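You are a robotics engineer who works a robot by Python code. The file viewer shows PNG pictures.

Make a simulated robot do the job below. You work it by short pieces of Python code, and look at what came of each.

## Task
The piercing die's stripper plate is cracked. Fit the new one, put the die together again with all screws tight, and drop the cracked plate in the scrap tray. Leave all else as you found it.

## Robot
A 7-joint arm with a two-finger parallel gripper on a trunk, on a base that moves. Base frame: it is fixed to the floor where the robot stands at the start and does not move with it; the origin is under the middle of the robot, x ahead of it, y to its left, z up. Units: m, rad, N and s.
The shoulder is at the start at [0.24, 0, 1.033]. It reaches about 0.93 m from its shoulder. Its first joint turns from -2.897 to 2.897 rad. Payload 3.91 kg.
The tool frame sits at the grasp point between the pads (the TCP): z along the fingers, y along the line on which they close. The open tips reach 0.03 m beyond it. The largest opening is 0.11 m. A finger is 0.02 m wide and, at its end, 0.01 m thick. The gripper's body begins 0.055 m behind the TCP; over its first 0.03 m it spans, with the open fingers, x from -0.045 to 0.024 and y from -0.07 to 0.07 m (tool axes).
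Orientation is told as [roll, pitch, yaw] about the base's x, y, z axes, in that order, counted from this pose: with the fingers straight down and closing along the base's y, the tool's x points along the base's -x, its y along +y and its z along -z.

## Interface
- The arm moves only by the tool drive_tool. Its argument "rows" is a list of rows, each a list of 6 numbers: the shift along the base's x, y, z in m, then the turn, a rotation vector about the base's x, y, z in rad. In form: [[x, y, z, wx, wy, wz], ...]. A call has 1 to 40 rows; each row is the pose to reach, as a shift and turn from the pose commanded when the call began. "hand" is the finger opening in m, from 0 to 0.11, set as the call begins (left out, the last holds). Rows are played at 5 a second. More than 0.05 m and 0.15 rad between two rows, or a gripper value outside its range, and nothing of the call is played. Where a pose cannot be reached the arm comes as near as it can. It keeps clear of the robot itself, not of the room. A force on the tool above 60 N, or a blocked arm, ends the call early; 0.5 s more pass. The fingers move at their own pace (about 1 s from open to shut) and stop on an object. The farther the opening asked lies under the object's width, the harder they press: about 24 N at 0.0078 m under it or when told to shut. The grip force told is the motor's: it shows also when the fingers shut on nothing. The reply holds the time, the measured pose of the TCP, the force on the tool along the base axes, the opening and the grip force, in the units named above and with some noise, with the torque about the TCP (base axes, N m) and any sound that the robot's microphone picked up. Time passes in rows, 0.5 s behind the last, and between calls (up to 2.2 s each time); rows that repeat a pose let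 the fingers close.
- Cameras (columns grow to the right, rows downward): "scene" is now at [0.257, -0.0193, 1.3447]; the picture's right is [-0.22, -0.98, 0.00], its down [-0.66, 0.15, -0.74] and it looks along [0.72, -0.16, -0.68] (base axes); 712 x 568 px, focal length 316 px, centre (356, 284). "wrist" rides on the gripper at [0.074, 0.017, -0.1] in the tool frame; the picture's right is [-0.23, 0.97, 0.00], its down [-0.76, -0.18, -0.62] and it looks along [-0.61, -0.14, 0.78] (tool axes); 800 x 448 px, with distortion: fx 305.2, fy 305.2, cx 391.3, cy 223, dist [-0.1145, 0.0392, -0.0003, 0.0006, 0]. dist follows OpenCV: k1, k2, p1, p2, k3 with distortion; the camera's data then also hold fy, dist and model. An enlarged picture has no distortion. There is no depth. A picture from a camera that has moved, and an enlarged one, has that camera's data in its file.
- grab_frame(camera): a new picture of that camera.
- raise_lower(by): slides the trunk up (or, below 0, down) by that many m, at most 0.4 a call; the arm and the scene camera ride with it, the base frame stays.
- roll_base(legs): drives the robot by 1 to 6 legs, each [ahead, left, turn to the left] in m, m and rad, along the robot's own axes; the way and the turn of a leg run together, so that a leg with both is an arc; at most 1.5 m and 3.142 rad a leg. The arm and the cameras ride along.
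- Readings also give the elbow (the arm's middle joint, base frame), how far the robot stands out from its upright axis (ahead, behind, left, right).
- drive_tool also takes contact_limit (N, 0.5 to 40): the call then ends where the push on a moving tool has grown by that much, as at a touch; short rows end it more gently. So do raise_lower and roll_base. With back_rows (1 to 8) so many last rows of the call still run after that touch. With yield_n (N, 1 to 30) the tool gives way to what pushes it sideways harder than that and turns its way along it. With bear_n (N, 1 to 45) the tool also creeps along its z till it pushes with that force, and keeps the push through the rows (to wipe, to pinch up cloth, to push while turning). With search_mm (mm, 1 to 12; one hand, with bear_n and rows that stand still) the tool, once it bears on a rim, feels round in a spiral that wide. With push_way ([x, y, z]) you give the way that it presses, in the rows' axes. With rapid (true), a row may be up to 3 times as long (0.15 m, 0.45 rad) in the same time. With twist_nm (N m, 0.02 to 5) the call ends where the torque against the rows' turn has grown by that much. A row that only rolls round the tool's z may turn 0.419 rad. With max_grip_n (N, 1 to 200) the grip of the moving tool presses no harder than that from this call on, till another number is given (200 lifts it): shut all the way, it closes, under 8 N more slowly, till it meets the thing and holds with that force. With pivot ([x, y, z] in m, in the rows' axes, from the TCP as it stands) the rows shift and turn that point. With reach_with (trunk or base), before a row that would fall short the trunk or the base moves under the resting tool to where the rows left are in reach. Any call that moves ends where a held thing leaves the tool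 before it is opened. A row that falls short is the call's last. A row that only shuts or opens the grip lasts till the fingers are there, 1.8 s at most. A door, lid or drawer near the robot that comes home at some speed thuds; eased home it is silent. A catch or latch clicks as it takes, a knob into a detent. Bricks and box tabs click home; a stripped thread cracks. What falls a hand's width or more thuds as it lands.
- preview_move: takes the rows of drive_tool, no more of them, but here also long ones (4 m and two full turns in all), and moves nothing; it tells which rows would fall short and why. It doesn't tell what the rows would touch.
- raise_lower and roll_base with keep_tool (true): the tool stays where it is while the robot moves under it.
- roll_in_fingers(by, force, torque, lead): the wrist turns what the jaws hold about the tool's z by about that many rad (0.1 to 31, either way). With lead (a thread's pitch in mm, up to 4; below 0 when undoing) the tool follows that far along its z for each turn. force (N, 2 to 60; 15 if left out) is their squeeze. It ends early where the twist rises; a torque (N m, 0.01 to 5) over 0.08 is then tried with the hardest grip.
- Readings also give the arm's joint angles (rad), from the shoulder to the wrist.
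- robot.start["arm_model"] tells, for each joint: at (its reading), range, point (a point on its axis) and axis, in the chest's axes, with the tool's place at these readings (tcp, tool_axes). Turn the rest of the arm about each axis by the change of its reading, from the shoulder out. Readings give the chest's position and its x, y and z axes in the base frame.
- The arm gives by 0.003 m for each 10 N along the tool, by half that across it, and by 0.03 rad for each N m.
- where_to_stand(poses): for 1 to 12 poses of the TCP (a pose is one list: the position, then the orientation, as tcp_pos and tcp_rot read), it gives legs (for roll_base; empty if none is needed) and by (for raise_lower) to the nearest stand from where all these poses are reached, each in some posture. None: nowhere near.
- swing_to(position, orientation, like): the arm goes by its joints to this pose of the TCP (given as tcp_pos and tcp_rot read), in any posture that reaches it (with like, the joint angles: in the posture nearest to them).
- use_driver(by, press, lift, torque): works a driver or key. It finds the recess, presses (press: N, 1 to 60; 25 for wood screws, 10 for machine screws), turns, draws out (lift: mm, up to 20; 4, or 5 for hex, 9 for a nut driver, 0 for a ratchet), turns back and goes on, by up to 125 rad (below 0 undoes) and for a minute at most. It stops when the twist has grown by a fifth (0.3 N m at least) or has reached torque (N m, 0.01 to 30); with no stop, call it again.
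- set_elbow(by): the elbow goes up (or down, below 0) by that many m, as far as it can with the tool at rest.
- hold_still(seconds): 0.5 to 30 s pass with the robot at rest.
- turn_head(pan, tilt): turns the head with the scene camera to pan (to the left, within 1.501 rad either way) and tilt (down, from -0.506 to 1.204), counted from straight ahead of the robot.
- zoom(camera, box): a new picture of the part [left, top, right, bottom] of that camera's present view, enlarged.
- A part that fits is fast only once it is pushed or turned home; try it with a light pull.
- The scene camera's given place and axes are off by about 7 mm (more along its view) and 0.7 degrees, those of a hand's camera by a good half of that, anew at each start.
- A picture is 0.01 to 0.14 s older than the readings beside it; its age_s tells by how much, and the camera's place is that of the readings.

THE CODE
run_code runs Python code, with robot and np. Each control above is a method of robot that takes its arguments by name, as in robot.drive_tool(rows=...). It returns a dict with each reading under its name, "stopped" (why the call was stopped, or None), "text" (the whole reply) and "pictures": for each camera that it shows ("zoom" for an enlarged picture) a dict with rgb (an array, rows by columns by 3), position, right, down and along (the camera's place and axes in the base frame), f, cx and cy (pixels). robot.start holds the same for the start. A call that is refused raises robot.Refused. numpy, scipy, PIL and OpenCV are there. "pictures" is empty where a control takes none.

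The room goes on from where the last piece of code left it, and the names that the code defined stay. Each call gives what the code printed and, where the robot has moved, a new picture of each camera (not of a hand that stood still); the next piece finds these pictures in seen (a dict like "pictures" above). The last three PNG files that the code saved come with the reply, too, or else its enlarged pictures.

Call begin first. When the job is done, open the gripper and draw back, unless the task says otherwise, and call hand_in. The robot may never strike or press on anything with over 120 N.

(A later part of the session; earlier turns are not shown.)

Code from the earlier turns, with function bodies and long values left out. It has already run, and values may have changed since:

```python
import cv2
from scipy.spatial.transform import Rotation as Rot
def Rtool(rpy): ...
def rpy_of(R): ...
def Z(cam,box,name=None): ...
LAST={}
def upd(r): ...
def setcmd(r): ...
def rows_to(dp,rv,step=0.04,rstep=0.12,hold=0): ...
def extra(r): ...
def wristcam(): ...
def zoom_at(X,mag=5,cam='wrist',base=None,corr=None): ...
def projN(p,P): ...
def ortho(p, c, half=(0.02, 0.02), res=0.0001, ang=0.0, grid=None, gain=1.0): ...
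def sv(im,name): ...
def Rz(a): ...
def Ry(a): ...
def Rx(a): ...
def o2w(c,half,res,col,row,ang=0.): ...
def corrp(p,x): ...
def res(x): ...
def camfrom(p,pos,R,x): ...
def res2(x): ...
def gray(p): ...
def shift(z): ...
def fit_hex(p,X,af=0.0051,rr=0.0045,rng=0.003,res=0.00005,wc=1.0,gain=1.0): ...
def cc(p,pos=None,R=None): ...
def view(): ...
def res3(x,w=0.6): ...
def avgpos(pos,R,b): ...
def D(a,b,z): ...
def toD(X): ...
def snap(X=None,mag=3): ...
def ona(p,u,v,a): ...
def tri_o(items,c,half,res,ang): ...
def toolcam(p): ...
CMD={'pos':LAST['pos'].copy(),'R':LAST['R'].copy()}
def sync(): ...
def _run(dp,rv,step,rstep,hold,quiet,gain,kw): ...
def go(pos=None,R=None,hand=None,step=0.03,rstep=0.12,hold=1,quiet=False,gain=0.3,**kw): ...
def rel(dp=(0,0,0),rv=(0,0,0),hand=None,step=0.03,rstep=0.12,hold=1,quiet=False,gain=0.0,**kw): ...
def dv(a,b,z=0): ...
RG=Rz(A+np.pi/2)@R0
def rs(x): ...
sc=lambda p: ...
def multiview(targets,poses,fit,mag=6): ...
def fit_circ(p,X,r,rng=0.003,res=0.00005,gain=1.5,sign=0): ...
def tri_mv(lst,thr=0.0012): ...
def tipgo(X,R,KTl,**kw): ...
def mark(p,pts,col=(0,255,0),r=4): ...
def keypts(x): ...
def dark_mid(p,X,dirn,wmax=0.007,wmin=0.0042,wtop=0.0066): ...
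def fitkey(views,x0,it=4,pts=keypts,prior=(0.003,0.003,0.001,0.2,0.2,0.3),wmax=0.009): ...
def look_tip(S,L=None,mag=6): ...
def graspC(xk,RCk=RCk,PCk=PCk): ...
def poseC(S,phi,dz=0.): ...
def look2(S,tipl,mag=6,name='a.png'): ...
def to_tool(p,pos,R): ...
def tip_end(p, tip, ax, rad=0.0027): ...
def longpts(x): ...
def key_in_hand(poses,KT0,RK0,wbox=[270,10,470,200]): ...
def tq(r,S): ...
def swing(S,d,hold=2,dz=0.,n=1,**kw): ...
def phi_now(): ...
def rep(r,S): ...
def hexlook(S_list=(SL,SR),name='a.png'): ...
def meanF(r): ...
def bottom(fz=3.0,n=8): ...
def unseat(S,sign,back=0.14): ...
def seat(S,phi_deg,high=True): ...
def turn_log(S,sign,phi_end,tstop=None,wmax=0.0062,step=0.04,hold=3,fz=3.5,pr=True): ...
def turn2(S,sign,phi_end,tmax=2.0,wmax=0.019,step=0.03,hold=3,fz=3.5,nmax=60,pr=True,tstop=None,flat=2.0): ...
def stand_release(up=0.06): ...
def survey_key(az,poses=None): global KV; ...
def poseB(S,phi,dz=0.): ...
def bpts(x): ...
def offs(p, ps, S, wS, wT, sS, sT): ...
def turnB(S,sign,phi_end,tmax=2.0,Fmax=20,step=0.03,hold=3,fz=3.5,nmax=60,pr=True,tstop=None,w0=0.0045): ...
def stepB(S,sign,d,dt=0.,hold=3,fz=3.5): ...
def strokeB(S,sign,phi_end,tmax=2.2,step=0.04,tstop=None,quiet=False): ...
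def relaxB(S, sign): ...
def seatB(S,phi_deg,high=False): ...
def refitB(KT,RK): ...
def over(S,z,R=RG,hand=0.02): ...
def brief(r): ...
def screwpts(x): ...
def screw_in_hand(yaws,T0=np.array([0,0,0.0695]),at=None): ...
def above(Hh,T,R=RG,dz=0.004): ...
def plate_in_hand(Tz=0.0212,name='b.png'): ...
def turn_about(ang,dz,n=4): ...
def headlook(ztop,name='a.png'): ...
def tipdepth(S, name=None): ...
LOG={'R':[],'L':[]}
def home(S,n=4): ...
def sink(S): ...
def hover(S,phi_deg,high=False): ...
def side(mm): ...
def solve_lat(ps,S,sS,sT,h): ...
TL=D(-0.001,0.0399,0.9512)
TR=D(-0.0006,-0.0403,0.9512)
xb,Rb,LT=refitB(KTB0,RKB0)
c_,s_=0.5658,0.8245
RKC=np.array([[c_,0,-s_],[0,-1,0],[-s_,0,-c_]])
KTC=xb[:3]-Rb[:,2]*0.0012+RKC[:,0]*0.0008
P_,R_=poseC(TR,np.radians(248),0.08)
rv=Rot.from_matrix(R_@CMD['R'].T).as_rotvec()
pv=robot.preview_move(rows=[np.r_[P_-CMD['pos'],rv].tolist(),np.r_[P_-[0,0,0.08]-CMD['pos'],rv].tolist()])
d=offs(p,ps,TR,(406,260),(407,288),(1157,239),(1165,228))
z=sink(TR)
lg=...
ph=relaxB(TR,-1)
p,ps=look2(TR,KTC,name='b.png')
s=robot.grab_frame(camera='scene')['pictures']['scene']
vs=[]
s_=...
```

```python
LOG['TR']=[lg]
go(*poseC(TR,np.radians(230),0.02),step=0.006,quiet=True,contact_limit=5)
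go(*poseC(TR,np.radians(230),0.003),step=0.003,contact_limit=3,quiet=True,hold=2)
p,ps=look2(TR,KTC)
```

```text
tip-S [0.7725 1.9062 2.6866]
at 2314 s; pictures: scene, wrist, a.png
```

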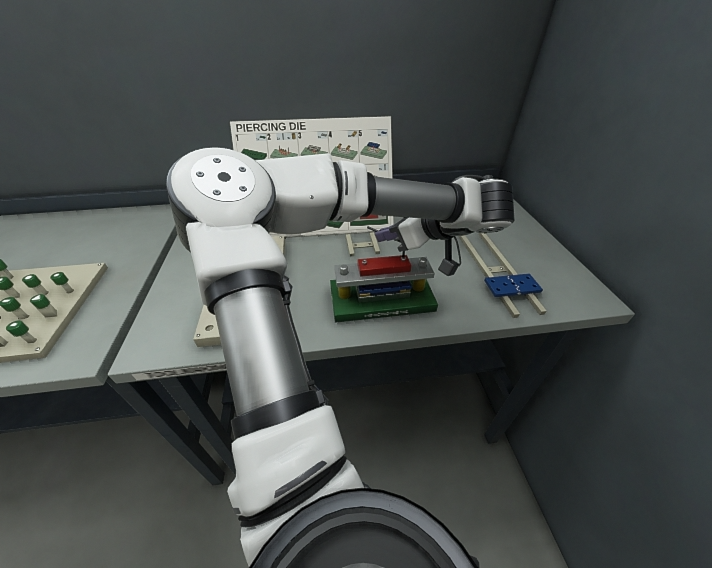

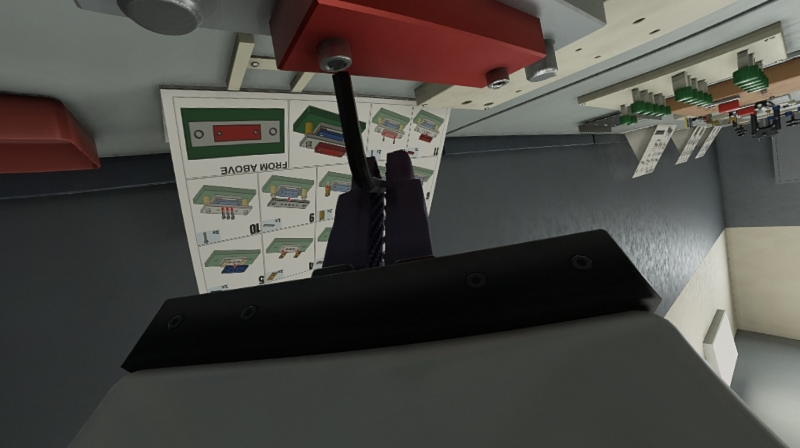

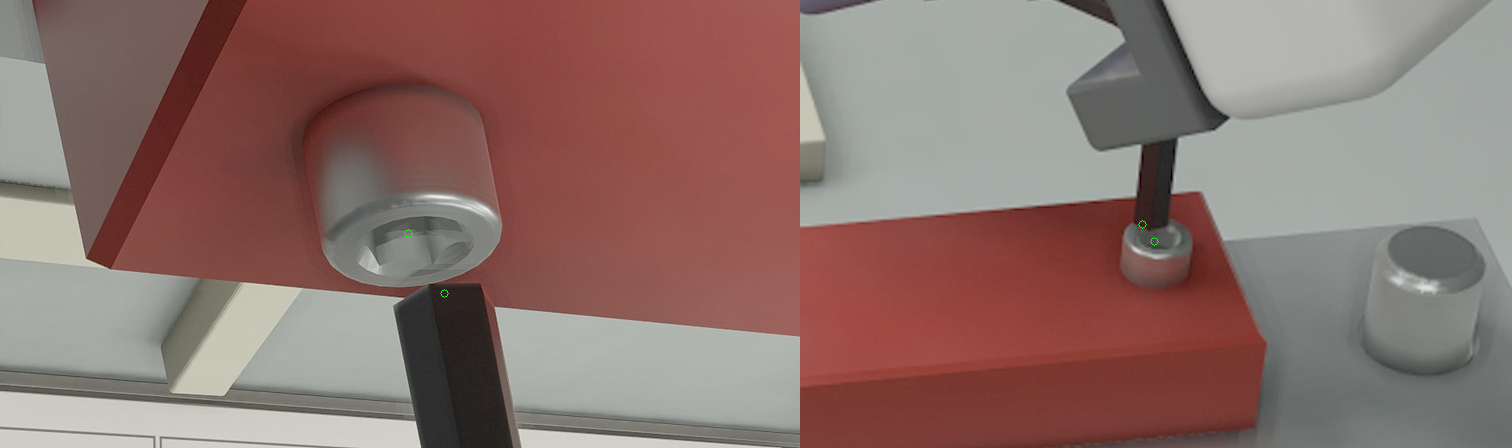

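```python
d=offs(p,ps,TR,(415,246),(446,306),(1157,239),(1152,222))
rel((-d[0],-d[1],0),hold=3,quiet=True)
z=sink(TR)
p,ps=look2(TR,KTC,name='b.png')
if z<-2.0:
    lg=strokeB(TR,-1,172,tmax=0.9,quiet=True);LOG['TR'].append(lg)
    p,ps=look2(TR,KTC);print(LAST['q'])
```

```text
tip-S (die) mm [-0.12  1.11  3.24] [0.0, 0.0]
bottom 6 [1.59 0.51 3.27] [ 0.7166 -0.062   0.9899]
home: tip [ 1.1  1.3 -3.9] [1.35 0.82 5.85]
tip-S [ 1.0636  1.2585 -3.9499]
[(229.9, 0.04, -1), (227.4, 0.03, -1), (225.4, 0.06, -1), (223.2, 0.13, 0), (220.9, 0.15, -1), (218.8, 0.15, -1), (216.7, 0.17, 0), (214.4, 0.18, 0), (211.6, 0.2, 0), (209.6, 0.18, 1), (207.5, 0.23, 0), (205.4, 0.2, 0), (203.0, 0.21, 0), (200.3, 0.22, 0), (198.2, 0.21, 0), (196.1, 0.17, 0), (193.5, 0.19, 0), (191.3, 0.26, 0), (189.2, 0.25, 0), (186.7, 0.23, 0), (184.7, 0.24, 1), (182.5, 0.31, 1), (179.7, 0.3, 0), (177.6, 0.21, 0), (175.4, 0.31, 2), (173.2, 0.3, 1), (170.7, 0.32, 1)]
tip-S [ 2.2243  0.0097 -4.3095]
[-0.934  1.833  1.475  2.164  2.232  1.119  1.81 ]
at 2347 s; pictures: scene, wrist, b.png, a.png
```

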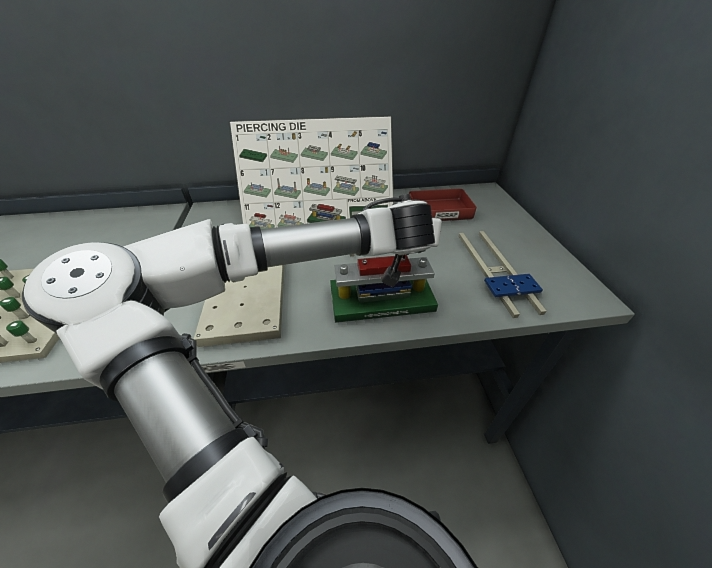

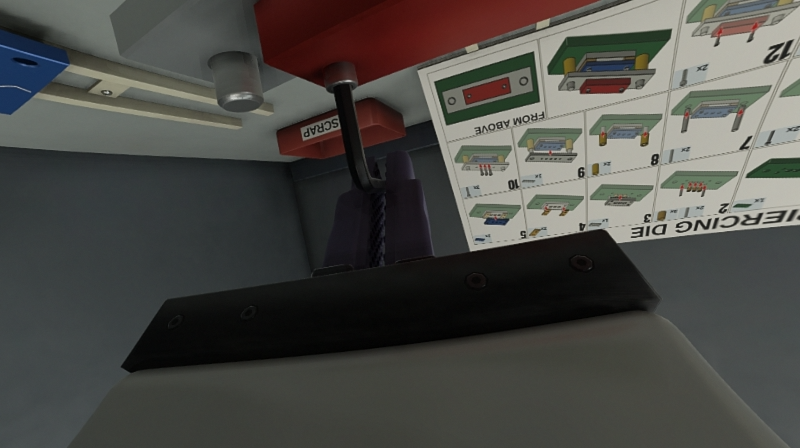

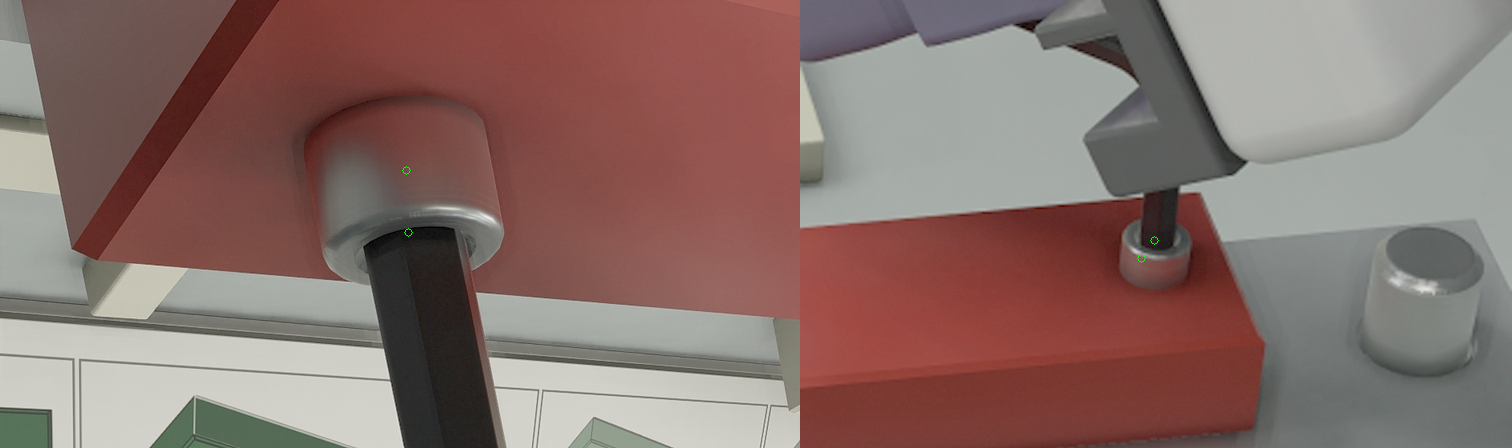

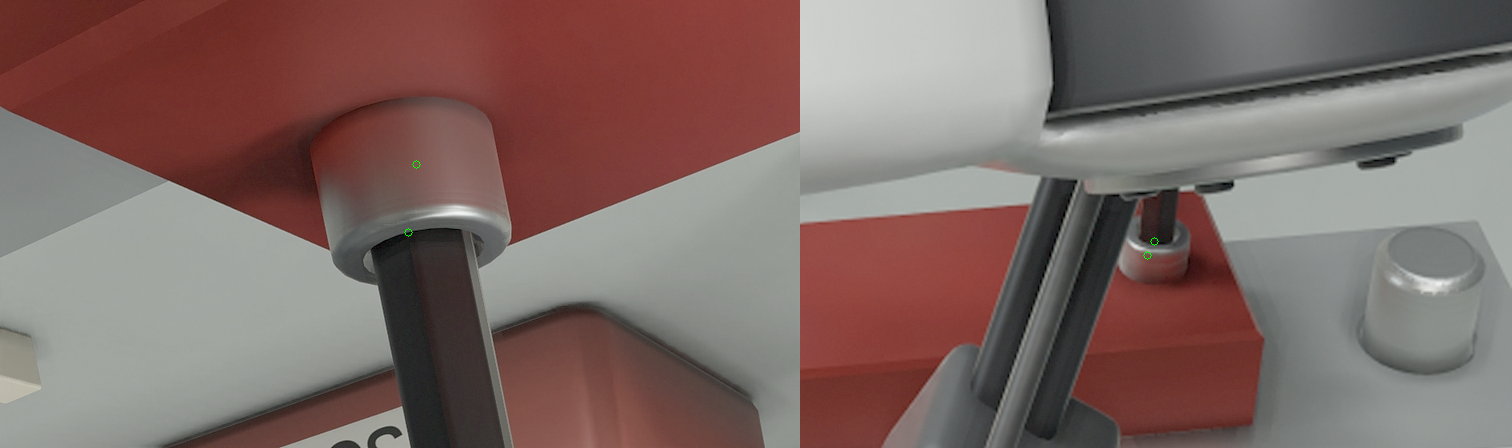

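```python
ph=relaxB(TR,-1);print(ph)
p,ps=hover(TR,ph+61.5)
```

```text
phi 175.9 Tz -0.06 F [-0.8, -0.5, 3.0] T [0.06, 0.12, -0.04] w 0.0043 tip [ 0.8 -1.1 -3.7] 
175.87772846427245
tip-S [0.0857 0.0067 3.6461]
at 2355 s; pictures: scene, wrist, a.png
```

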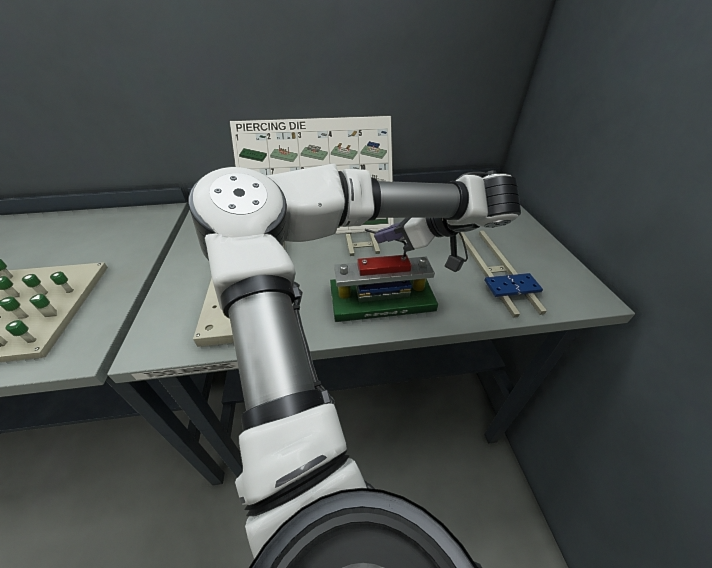

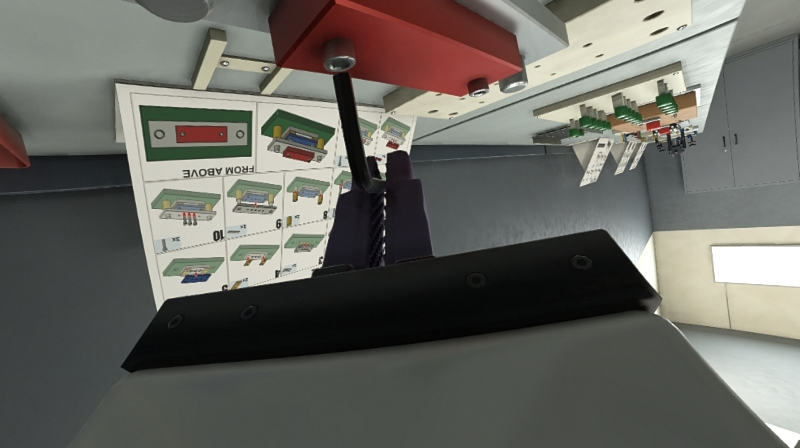

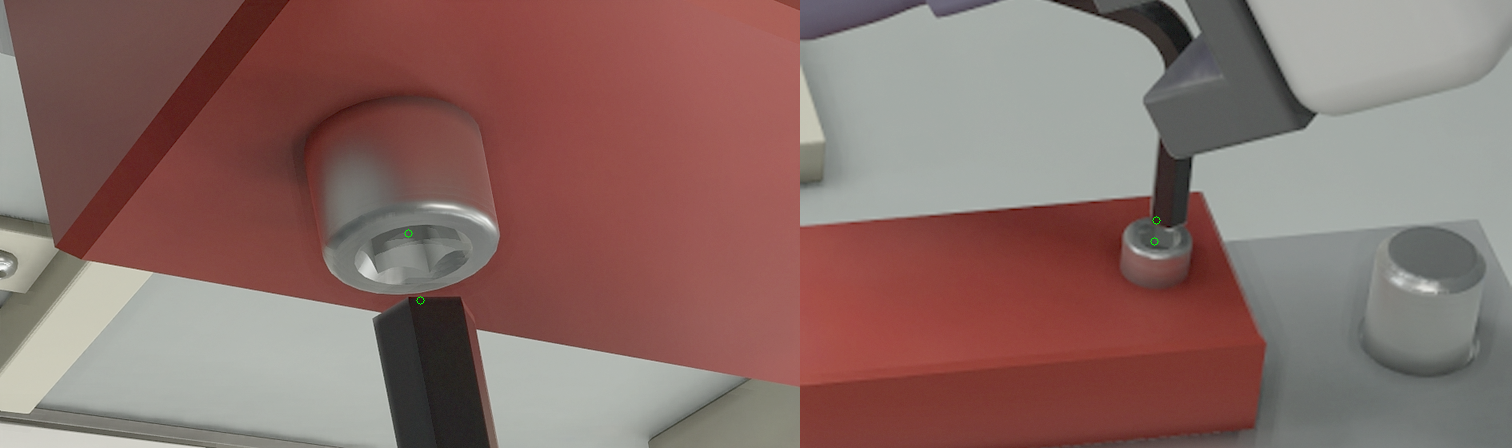

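```python
def cycle(S,picks,phi_end,key,tmax=1.0,nxt=True):
    global p,ps,ph
    d=offs(p,ps,S,*picks)
    rel((-d[0],-d[1],0),hold=3,quiet=True)
    z=sink(S)
    p,ps=look2(S,KTC,name='b.png')
    if z>-2.0: print('NOT HOME');return
    lg=strokeB(S,-1,phi_end,tmax=tmax,quiet=True);LOG.setdefault(key,[]).append(lg)
    ph=relaxB(S,-1);print(ph)
    if nxt and abs(lg[-1][1])<tmax: p,ps=hover(S,ph+61.5)
    else:
        rel((0,0,0.003),hold=2,quiet=True);p,ps=look2(S,KTC)
KTC=KTC+RKC@np.array([0.0006,0,0.001])
cycle(TR,((414,253),(425,319),(1156,240),(1169,219)),171,'TR')
```

```text
tip-S (die) mm [-1.24 -1.14  4.47] [0.0001, 0.0001]
bottom 0 [0.55 2.55 2.97] [ 0.7122 -0.0582  0.9907]
home: tip [ 1.4  0.  -3.4] [0.67 0.8  4.51]
tip-S [ 1.3632  0.044  -3.4215]
[(237.5, 0.03, 0), (235.2, -0.02, -1), (232.8, 0.09, 0), (231.1, 0.3, 0), (228.7, 0.31, -1), (226.7, 0.28, 1), (224.3, 0.29, 0), (222.0, 0.3, 0), (219.6, 0.32, 1), (217.8, 0.31, 1), (215.3, 0.35, 0), (212.8, 0.35, 1), (210.6, 0.3, 1), (208.5, 0.42, 1), (206.0, 0.35, 0), (203.6, 0.38, 1), (201.5, 0.44, 3), (199.3, 0.41, 2), (197.0, 0.41, 1), (194.9, 0.43, 1), (192.3, 0.39, 2), (190.0, 0.44, 3), (187.9, 0.41, 1), (185.4, 0.52, 3), (183.5, 0.44, 2), (181.0, 0.47, 2), (178.7, 0.46, 1), (176.4, 0.5, 2), (174.2, 0.55, 2), (172.1, 0.54, 2), (169.6, 0.53, 2)]
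phi 176.9 Tz 0.00 F [-0.8, 0.1, 2.6] T [0.05, 0.15, 0.0] w 0.0043 tip [ 1.9  0.3 -2.4] 
176.88592046814674
tip-S [ 0.7105 -0.2713  2.7855]
at 2400 s; pictures: scene, wrist, b.png, a.png
```

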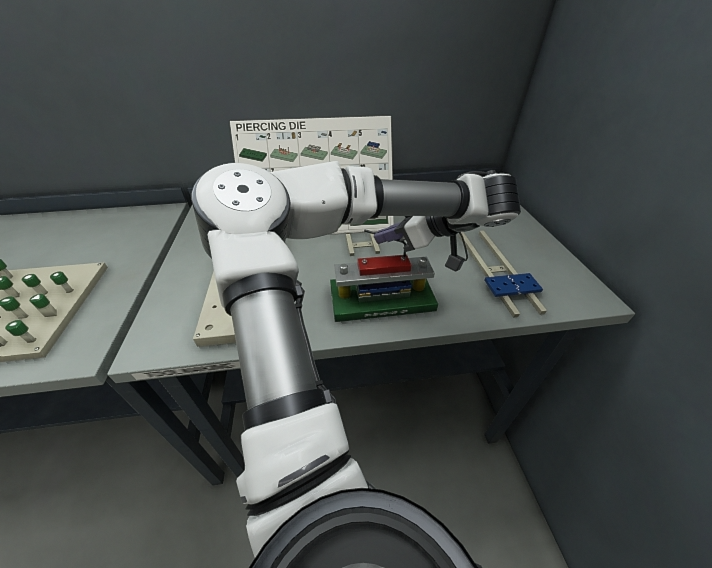

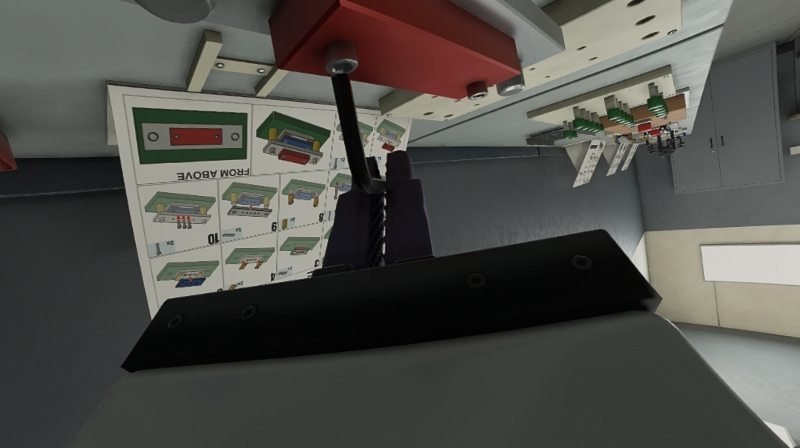

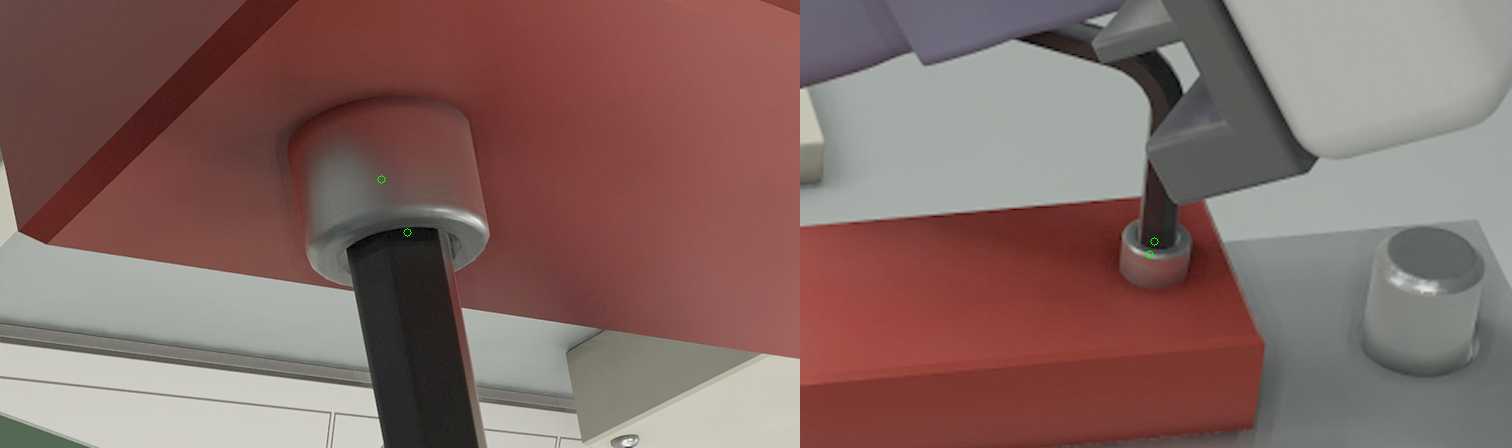

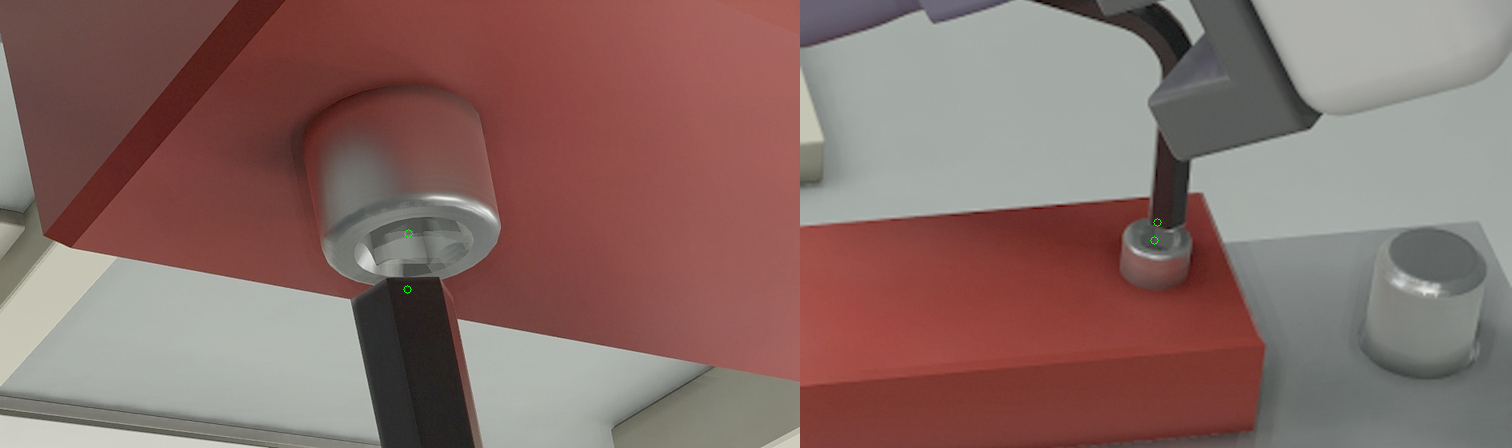

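```python
cycle(TR,((414,247),(403,299),(1156,241),(1167,221)),156,'TR',tmax=1.1,nxt=False)
```

```text
tip-S (die) mm [ 0.24 -1.36  3.09] [0.0002, 0.0002]
bottom 1 [0.62 1.85 3.43] [ 0.7122 -0.0574  0.9904]
home: tip [ 1.   1.  -2.5] [0.38 0.73 5.89]
tip-S [ 0.9866  0.9549 -2.4938]
limit
[(238.8, 0.0, 0), (236.1, 0.0, 0), (234.0, 0.0, -1), (232.0, 0.26, 0), (230.2, 0.44, 0), (228.0, 0.62, 0), (225.8, 0.57, -1), (223.6, 0.57, 0), (221.3, 0.58, -1), (218.9, 0.53, 0), (216.7, 0.63, 0), (214.4, 0.55, 1), (212.1, 0.67, -1), (209.7, 0.64, 0), (207.7, 0.66, 0), (205.3, 0.68, 0), (203.1, 0.75, 0), (200.7, 0.69, 1), (198.3, 0.61, 2), (196.1, 0.77, 2), (193.9, 0.8, 2), (191.5, 0.79, 3), (189.3, 0.88, 3), (187.1, 0.83, 3), (184.8, 0.84, 3), (182.6, 0.96, 4), (180.9, 1.16, 6)]
phi -169.6 Tz -0.01 F [-0.5, -2.8, 2.0] T [-0.12, 0.15, 0.09] w 0.0041 tip [ 0.3  0.4 -3.8] 
190.36751288043368
tip-S [1.1385 1.5354 9.033 ]
at 2439 s; pictures: scene, wrist, b.png, a.png
```

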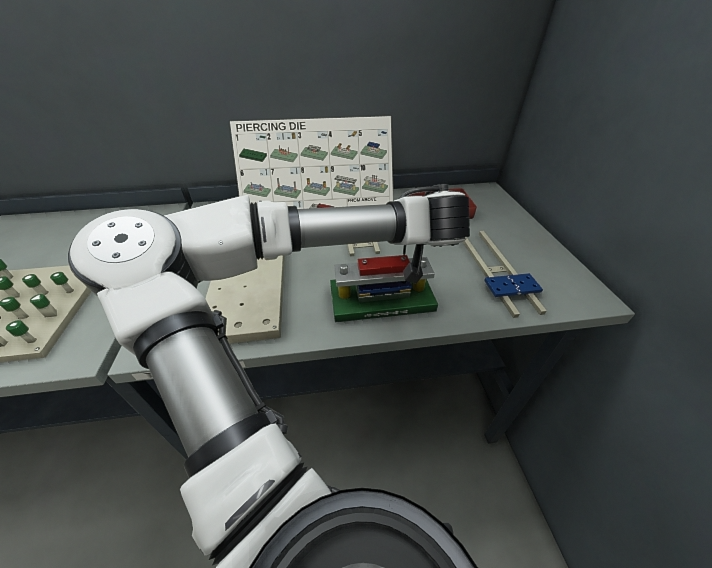

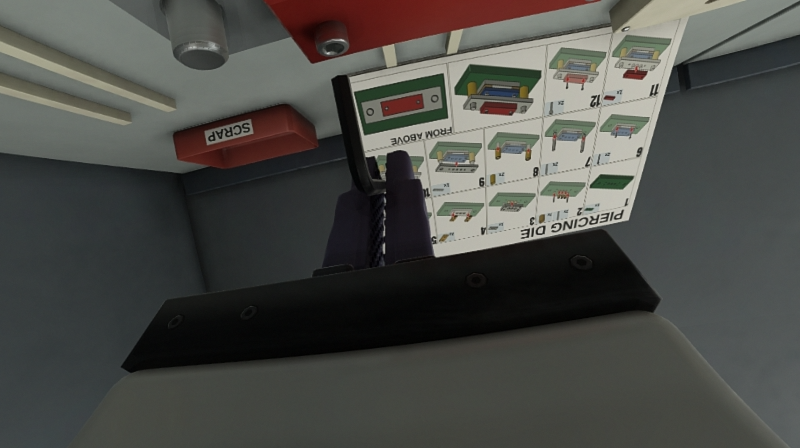

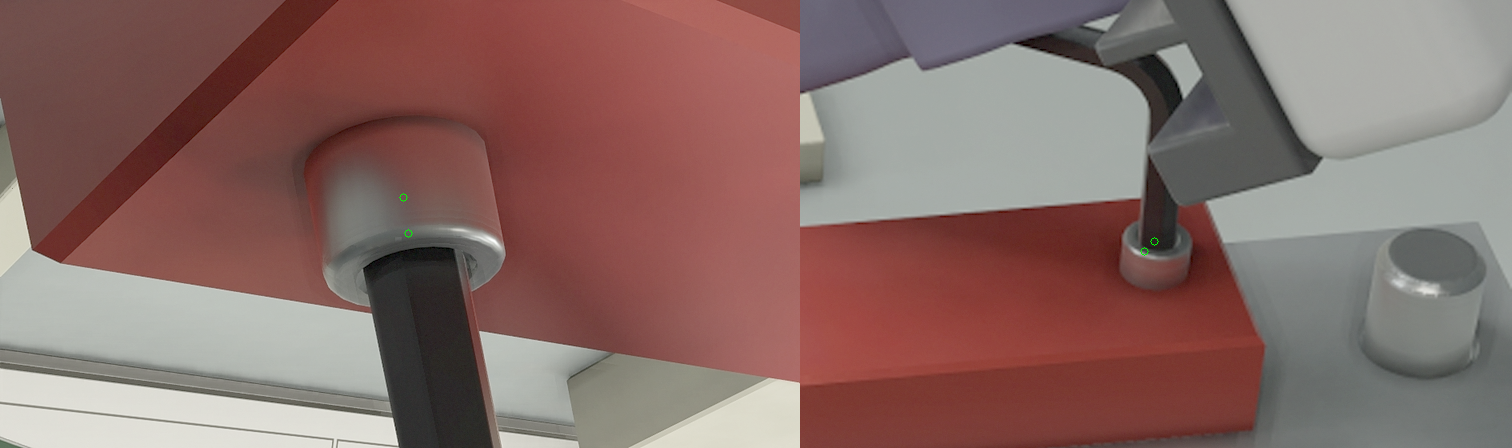

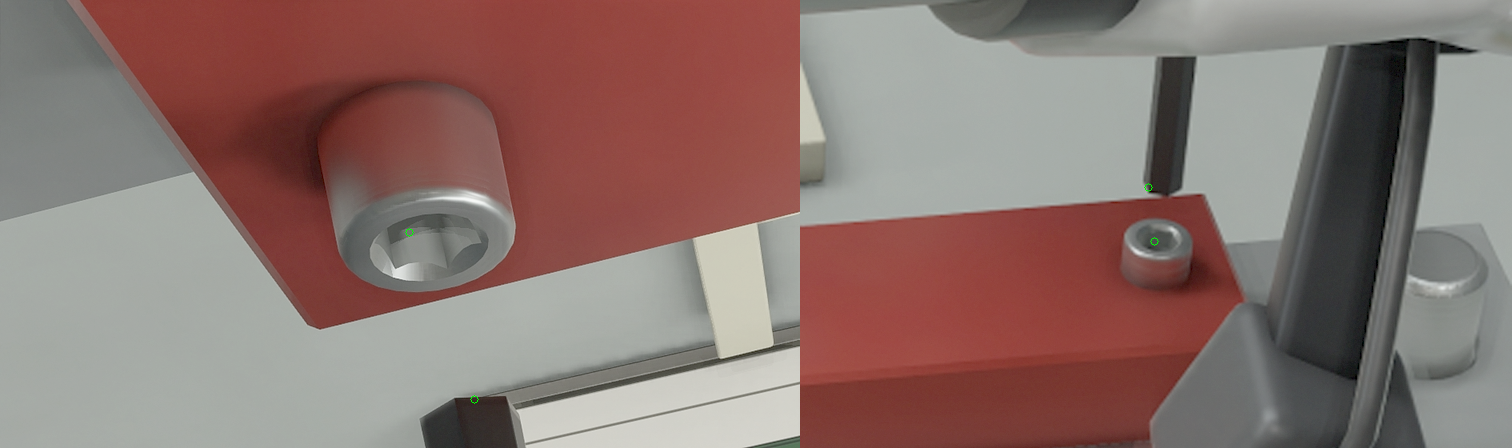

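```python
KTC=KTC+RKC@np.array([0.0003,0.0002,0.0007])
rel((0,0,0.03),step=0.01,quiet=True)
def prev(P_,R_,n=8):
    rv=Rot.from_matrix(R_@CMD['R'].T).as_rotvec()
    return robot.preview_move(rows=[np.r_[(P_-CMD['pos'])*k/n,rv*k/n].tolist() for k in range(1,n+1)])['text']
P_,R_=poseC(TL,np.radians(248),0.04);t_=prev(P_,R_);print(t_)
if 'every row' in t_:
    go(P_,R_,quiet=True,step=0.015,rstep=0.1)
    go(*poseC(TL,np.radians(248),0.015),step=0.006,quiet=True,contact_limit=5)
    go(*poseC(TL,np.radians(248),0.003),step=0.003,contact_limit=3,quiet=True,hold=2)
    p,ps=look2(TL,KTC);print(LAST['q'])
```

```text
every row is in reach
tip-S [0.1043 1.2916 2.5381]
[-0.661  2.046  1.691  1.873  1.862  1.99   0.894]
at 2446 s; pictures: scene, wrist, a.png
```

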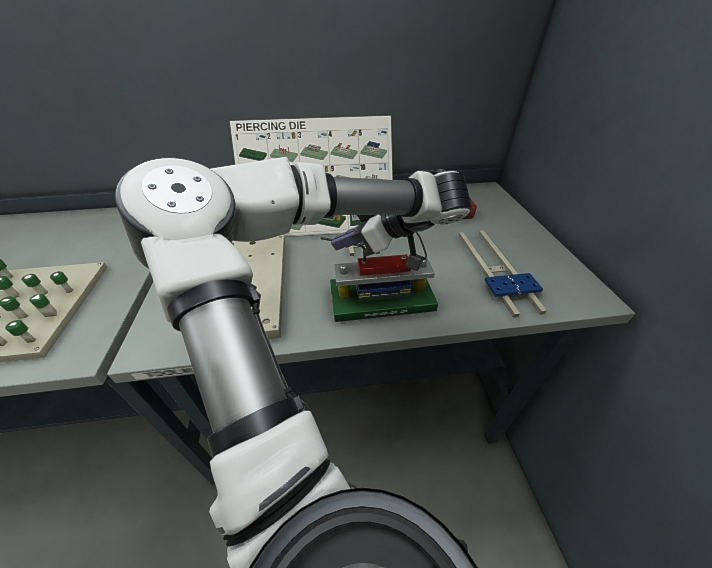

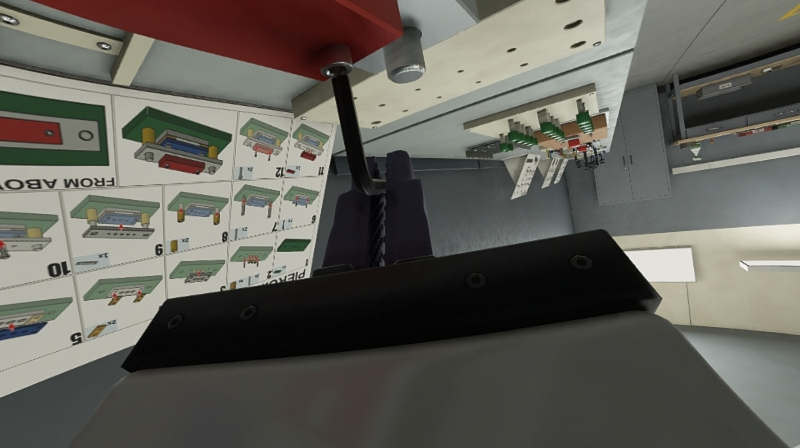

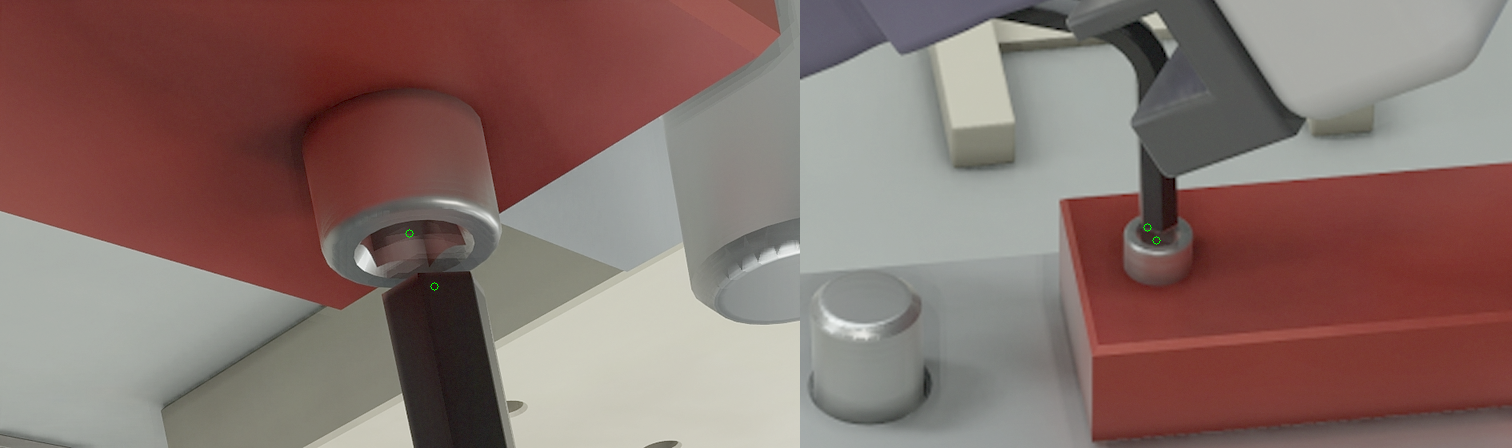

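```python
cycle(TL,((414,249),(434,294),(1158,236),(1159,225)),173,'TL',tmax=1.1)
```

```text
tip-S (die) mm [-0.82  0.03  2.7 ] [0.0001, 0.0001]
bottom 1 [-0.02  1.43  2.65] [0.6973 0.0255 0.9912]
home: tip [ 1.2  1.  -3.4] [0.31 0.1  0.42]
tip-S [ 1.1947  1.0315 -3.3578]
[(248.3, 0.0, 1), (246.1, -0.01, 0), (243.7, 0.04, 0), (241.5, 0.1, 0), (239.1, 0.03, 0), (236.7, 0.12, 0), (234.7, 0.15, 0), (232.4, 0.06, 0), (229.8, 0.09, 2), (227.5, 0.11, 1), (225.3, 0.17, 1), (223.0, 0.17, 2), (220.9, 0.16, 2), (218.4, 0.15, 1), (216.2, 0.15, 1), (213.6, 0.16, 2), (211.6, 0.2, 2), (209.4, 0.22, 3), (207.2, 0.17, 2), (204.9, 0.22, 2), (202.6, 0.2, 1), (200.3, 0.19, 2), (198.0, 0.19, 2), (195.6, 0.25, 3), (193.2, 0.26, 3), (191.4, 0.28, 3), (189.1, 0.21, 2), (186.7, 0.25, 4), (184.3, 0.26, 3), (182.1, 0.26, 3), (179.8, 0.23, 1), (177.5, 0.26, 2), (175.1, 0.32, 1), (173.0, 0.28, 2), (170.8, 0.21, 1)]
phi 177.0 Tz 0.02 F [-0.2, 0.4, 2.8] T [-0.01, 0.14, 0.01] w 0.0041 tip [ 2.2 -2.  -4.5] 
177.00353705942908
tip-S [-1.3897 -0.0429  2.5965]
at 2490 s; pictures: scene, wrist, b.png, a.png
```

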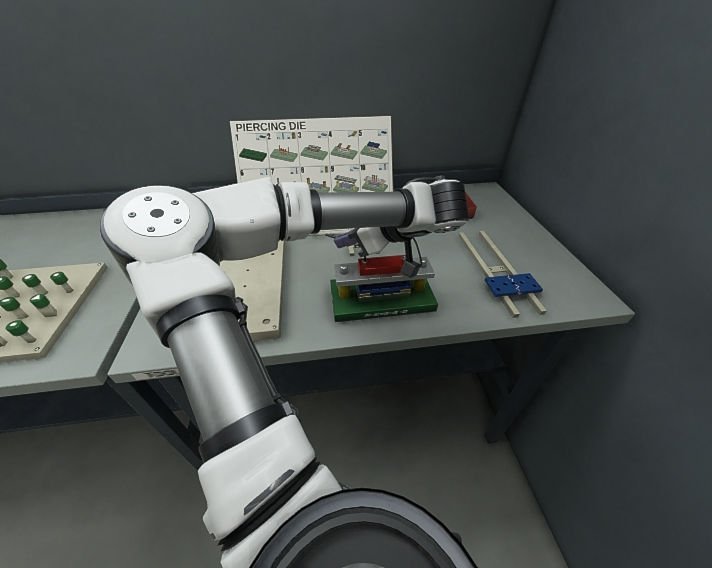

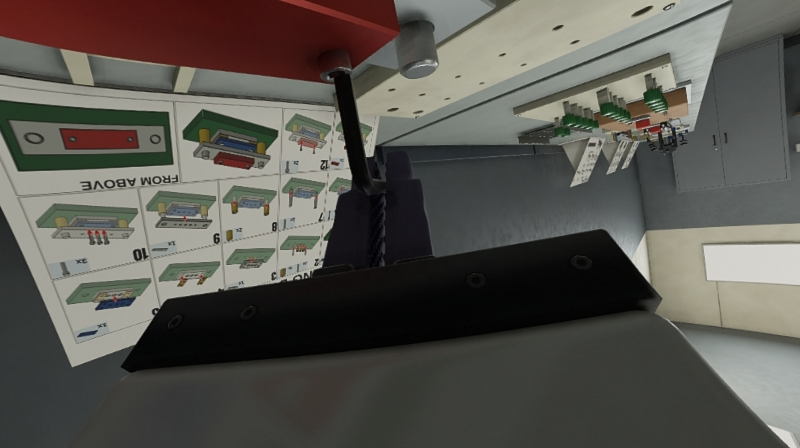

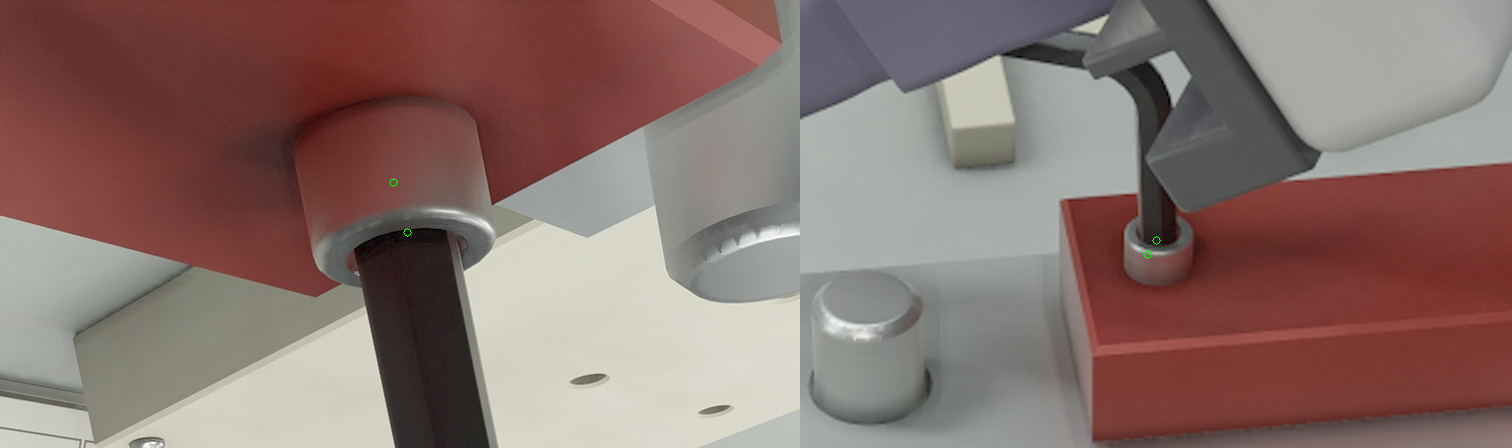

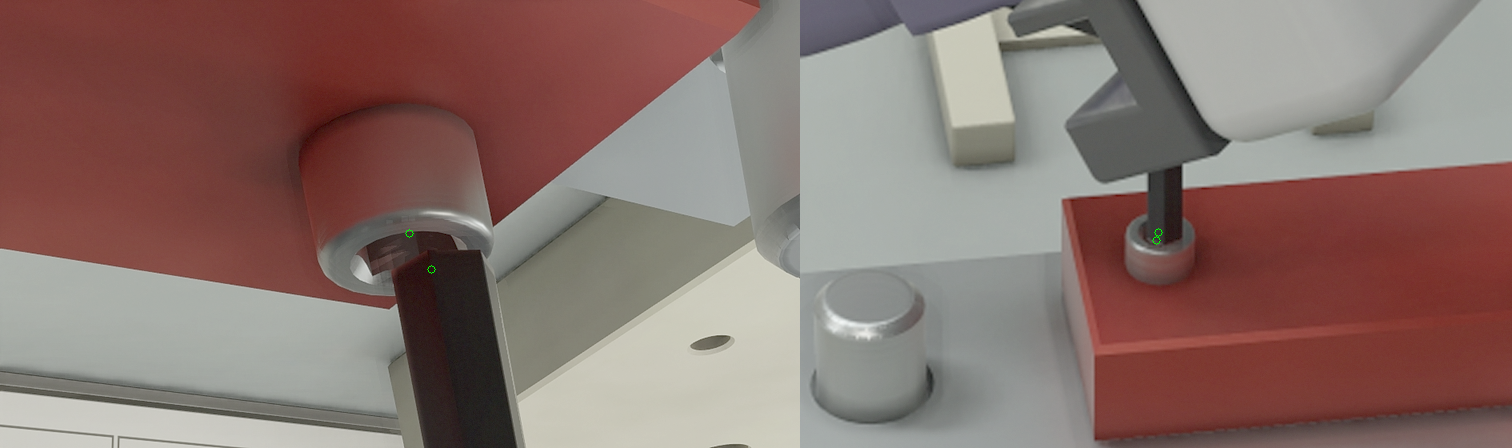

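```python
cycle(TL,((409,258),(444,272),(1160,235),(1165,234)),172,'TL',tmax=1.1)
```

```text
tip-S (die) mm [-2.93 -0.2   2.26] [0.0002, 0.0002]
bottom 1 [ 0.91 -1.45  2.54] [0.7022 0.0214 0.9904]
home: tip [ 2.8  0.6 -3.1] [1.21 1.17 6.23]
tip-S [ 2.7589  0.6162 -3.093 ]
[(238.6, 0.02, 0), (236.2, -0.02, 0), (233.8, 0.08, 1), (232.0, 0.26, 0), (229.9, 0.31, -1), (227.6, 0.33, -1), (225.4, 0.3, -1), (222.9, 0.32, 1), (220.7, 0.29, 0), (218.5, 0.31, 1), (216.1, 0.39, 1), (213.7, 0.27, 1), (211.7, 0.35, 0), (209.2, 0.35, 0), (207.0, 0.43, 1), (204.8, 0.37, 1), (202.4, 0.43, 3), (200.1, 0.41, 2), (198.0, 0.47, 1), (195.7, 0.38, 1), (193.2, 0.41, 1), (190.8, 0.52, 2), (188.6, 0.46, 2), (186.2, 0.47, 3), (184.1, 0.54, 3), (181.7, 0.55, 3), (179.6, 0.52, 2), (177.3, 0.49, 3), (175.0, 0.43, 3), (172.6, 0.5, 3), (170.4, 0.58, 4)]
phi 176.2 Tz -0.01 F [0.2, -0.2, 3.0] T [0.0, 0.11, 0.0] w 0.0043 tip [ 2.8 -2.7 -3.5] 
176.1611827726235
tip-S [ 1.771  -0.8246  2.4563]
at 2531 s; pictures: scene, wrist, b.png, a.png
```

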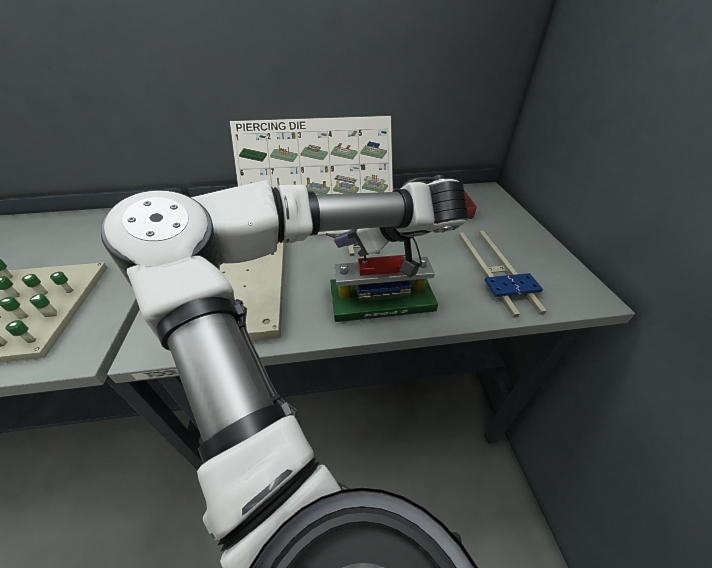

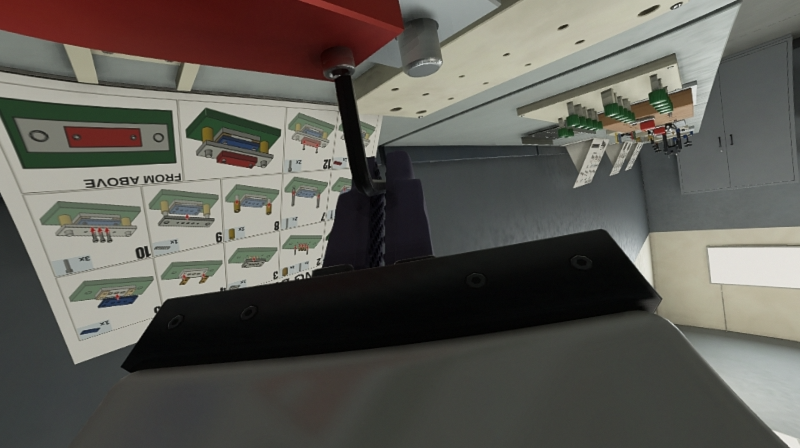

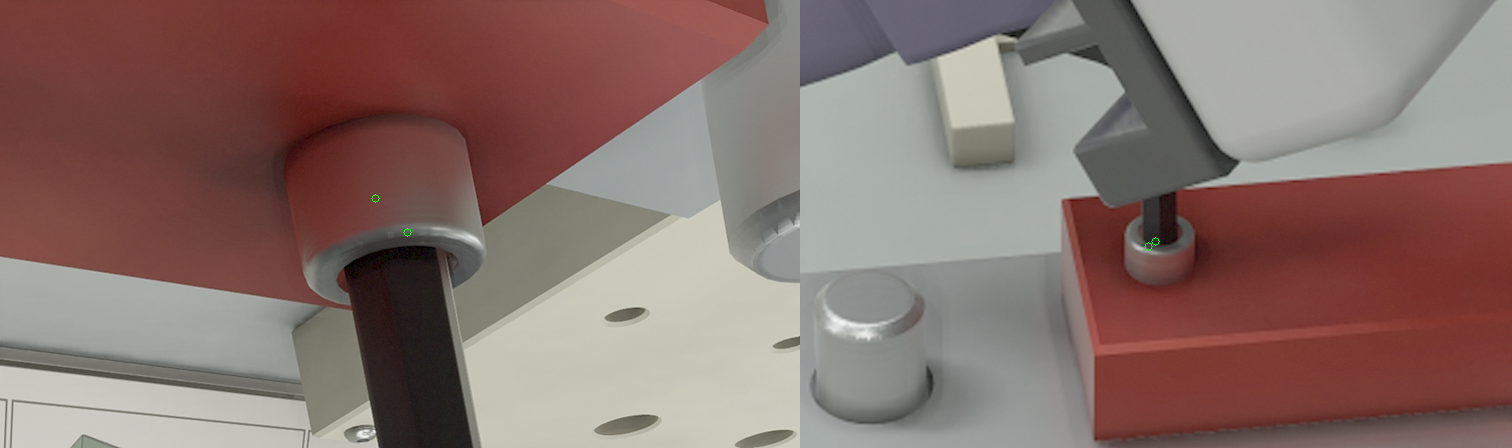

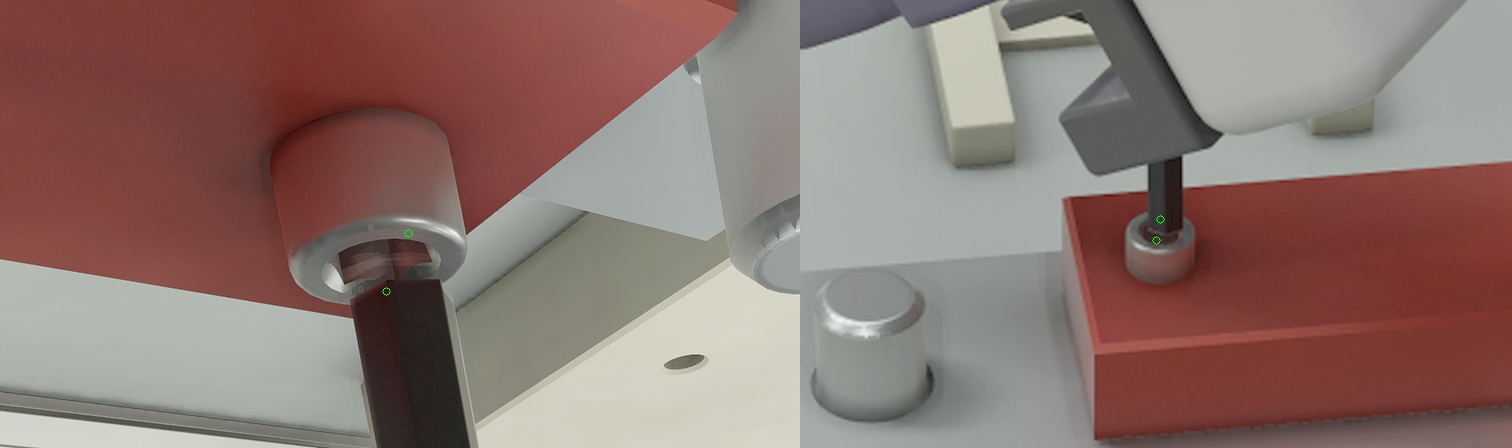

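```python
cycle(TL,((381,265),(402,301),(1161,234),(1166,225)),156,'TL',tmax=1.1,nxt=False)
```

```text
tip-S (die) mm [-1.64 -0.41  2.79] [0.0001, 0.0001]
bottom 2 [0.67 0.54 5.86] [0.7031 0.0208 0.9901]
home: tip [ 2.6  0.3 -3.5] [1.3  0.98 5.59]
tip-S [ 2.5949  0.2576 -3.4692]
limit
[(238.0, 0.04, 0), (235.9, 0.02, -1), (233.6, 0.12, 0), (231.5, 0.18, 1), (229.5, 0.47, 1), (227.5, 0.52, 1), (225.2, 0.55, -1), (222.9, 0.57, 0), (220.4, 0.59, 1), (218.4, 0.59, 0), (216.1, 0.62, 0), (213.7, 0.59, 0), (211.8, 0.64, 0), (209.3, 0.65, -1), (207.1, 0.61, 0), (204.8, 0.73, 1), (202.8, 0.63, 1), (200.5, 0.71, 3), (197.8, 0.78, 2), (195.6, 0.72, 1), (193.2, 0.69, 0), (191.5, 0.68, 0), (188.8, 0.75, 0), (186.5, 0.72, 2), (184.5, 0.85, 3), (182.3, 1.03, 3), (181.4, 1.18, 3)]
phi -170.1 Tz 0.00 F [-1.7, 0.1, 4.3] T [-0.07, 0.16, -0.01] w 0.0045 tip [ 2.2 -1.5 -3.5] 
189.895088180308
tip-S [ 3.9574 -0.6108  9.1264]
at 2567 s; pictures: scene, wrist, b.png, a.png
```

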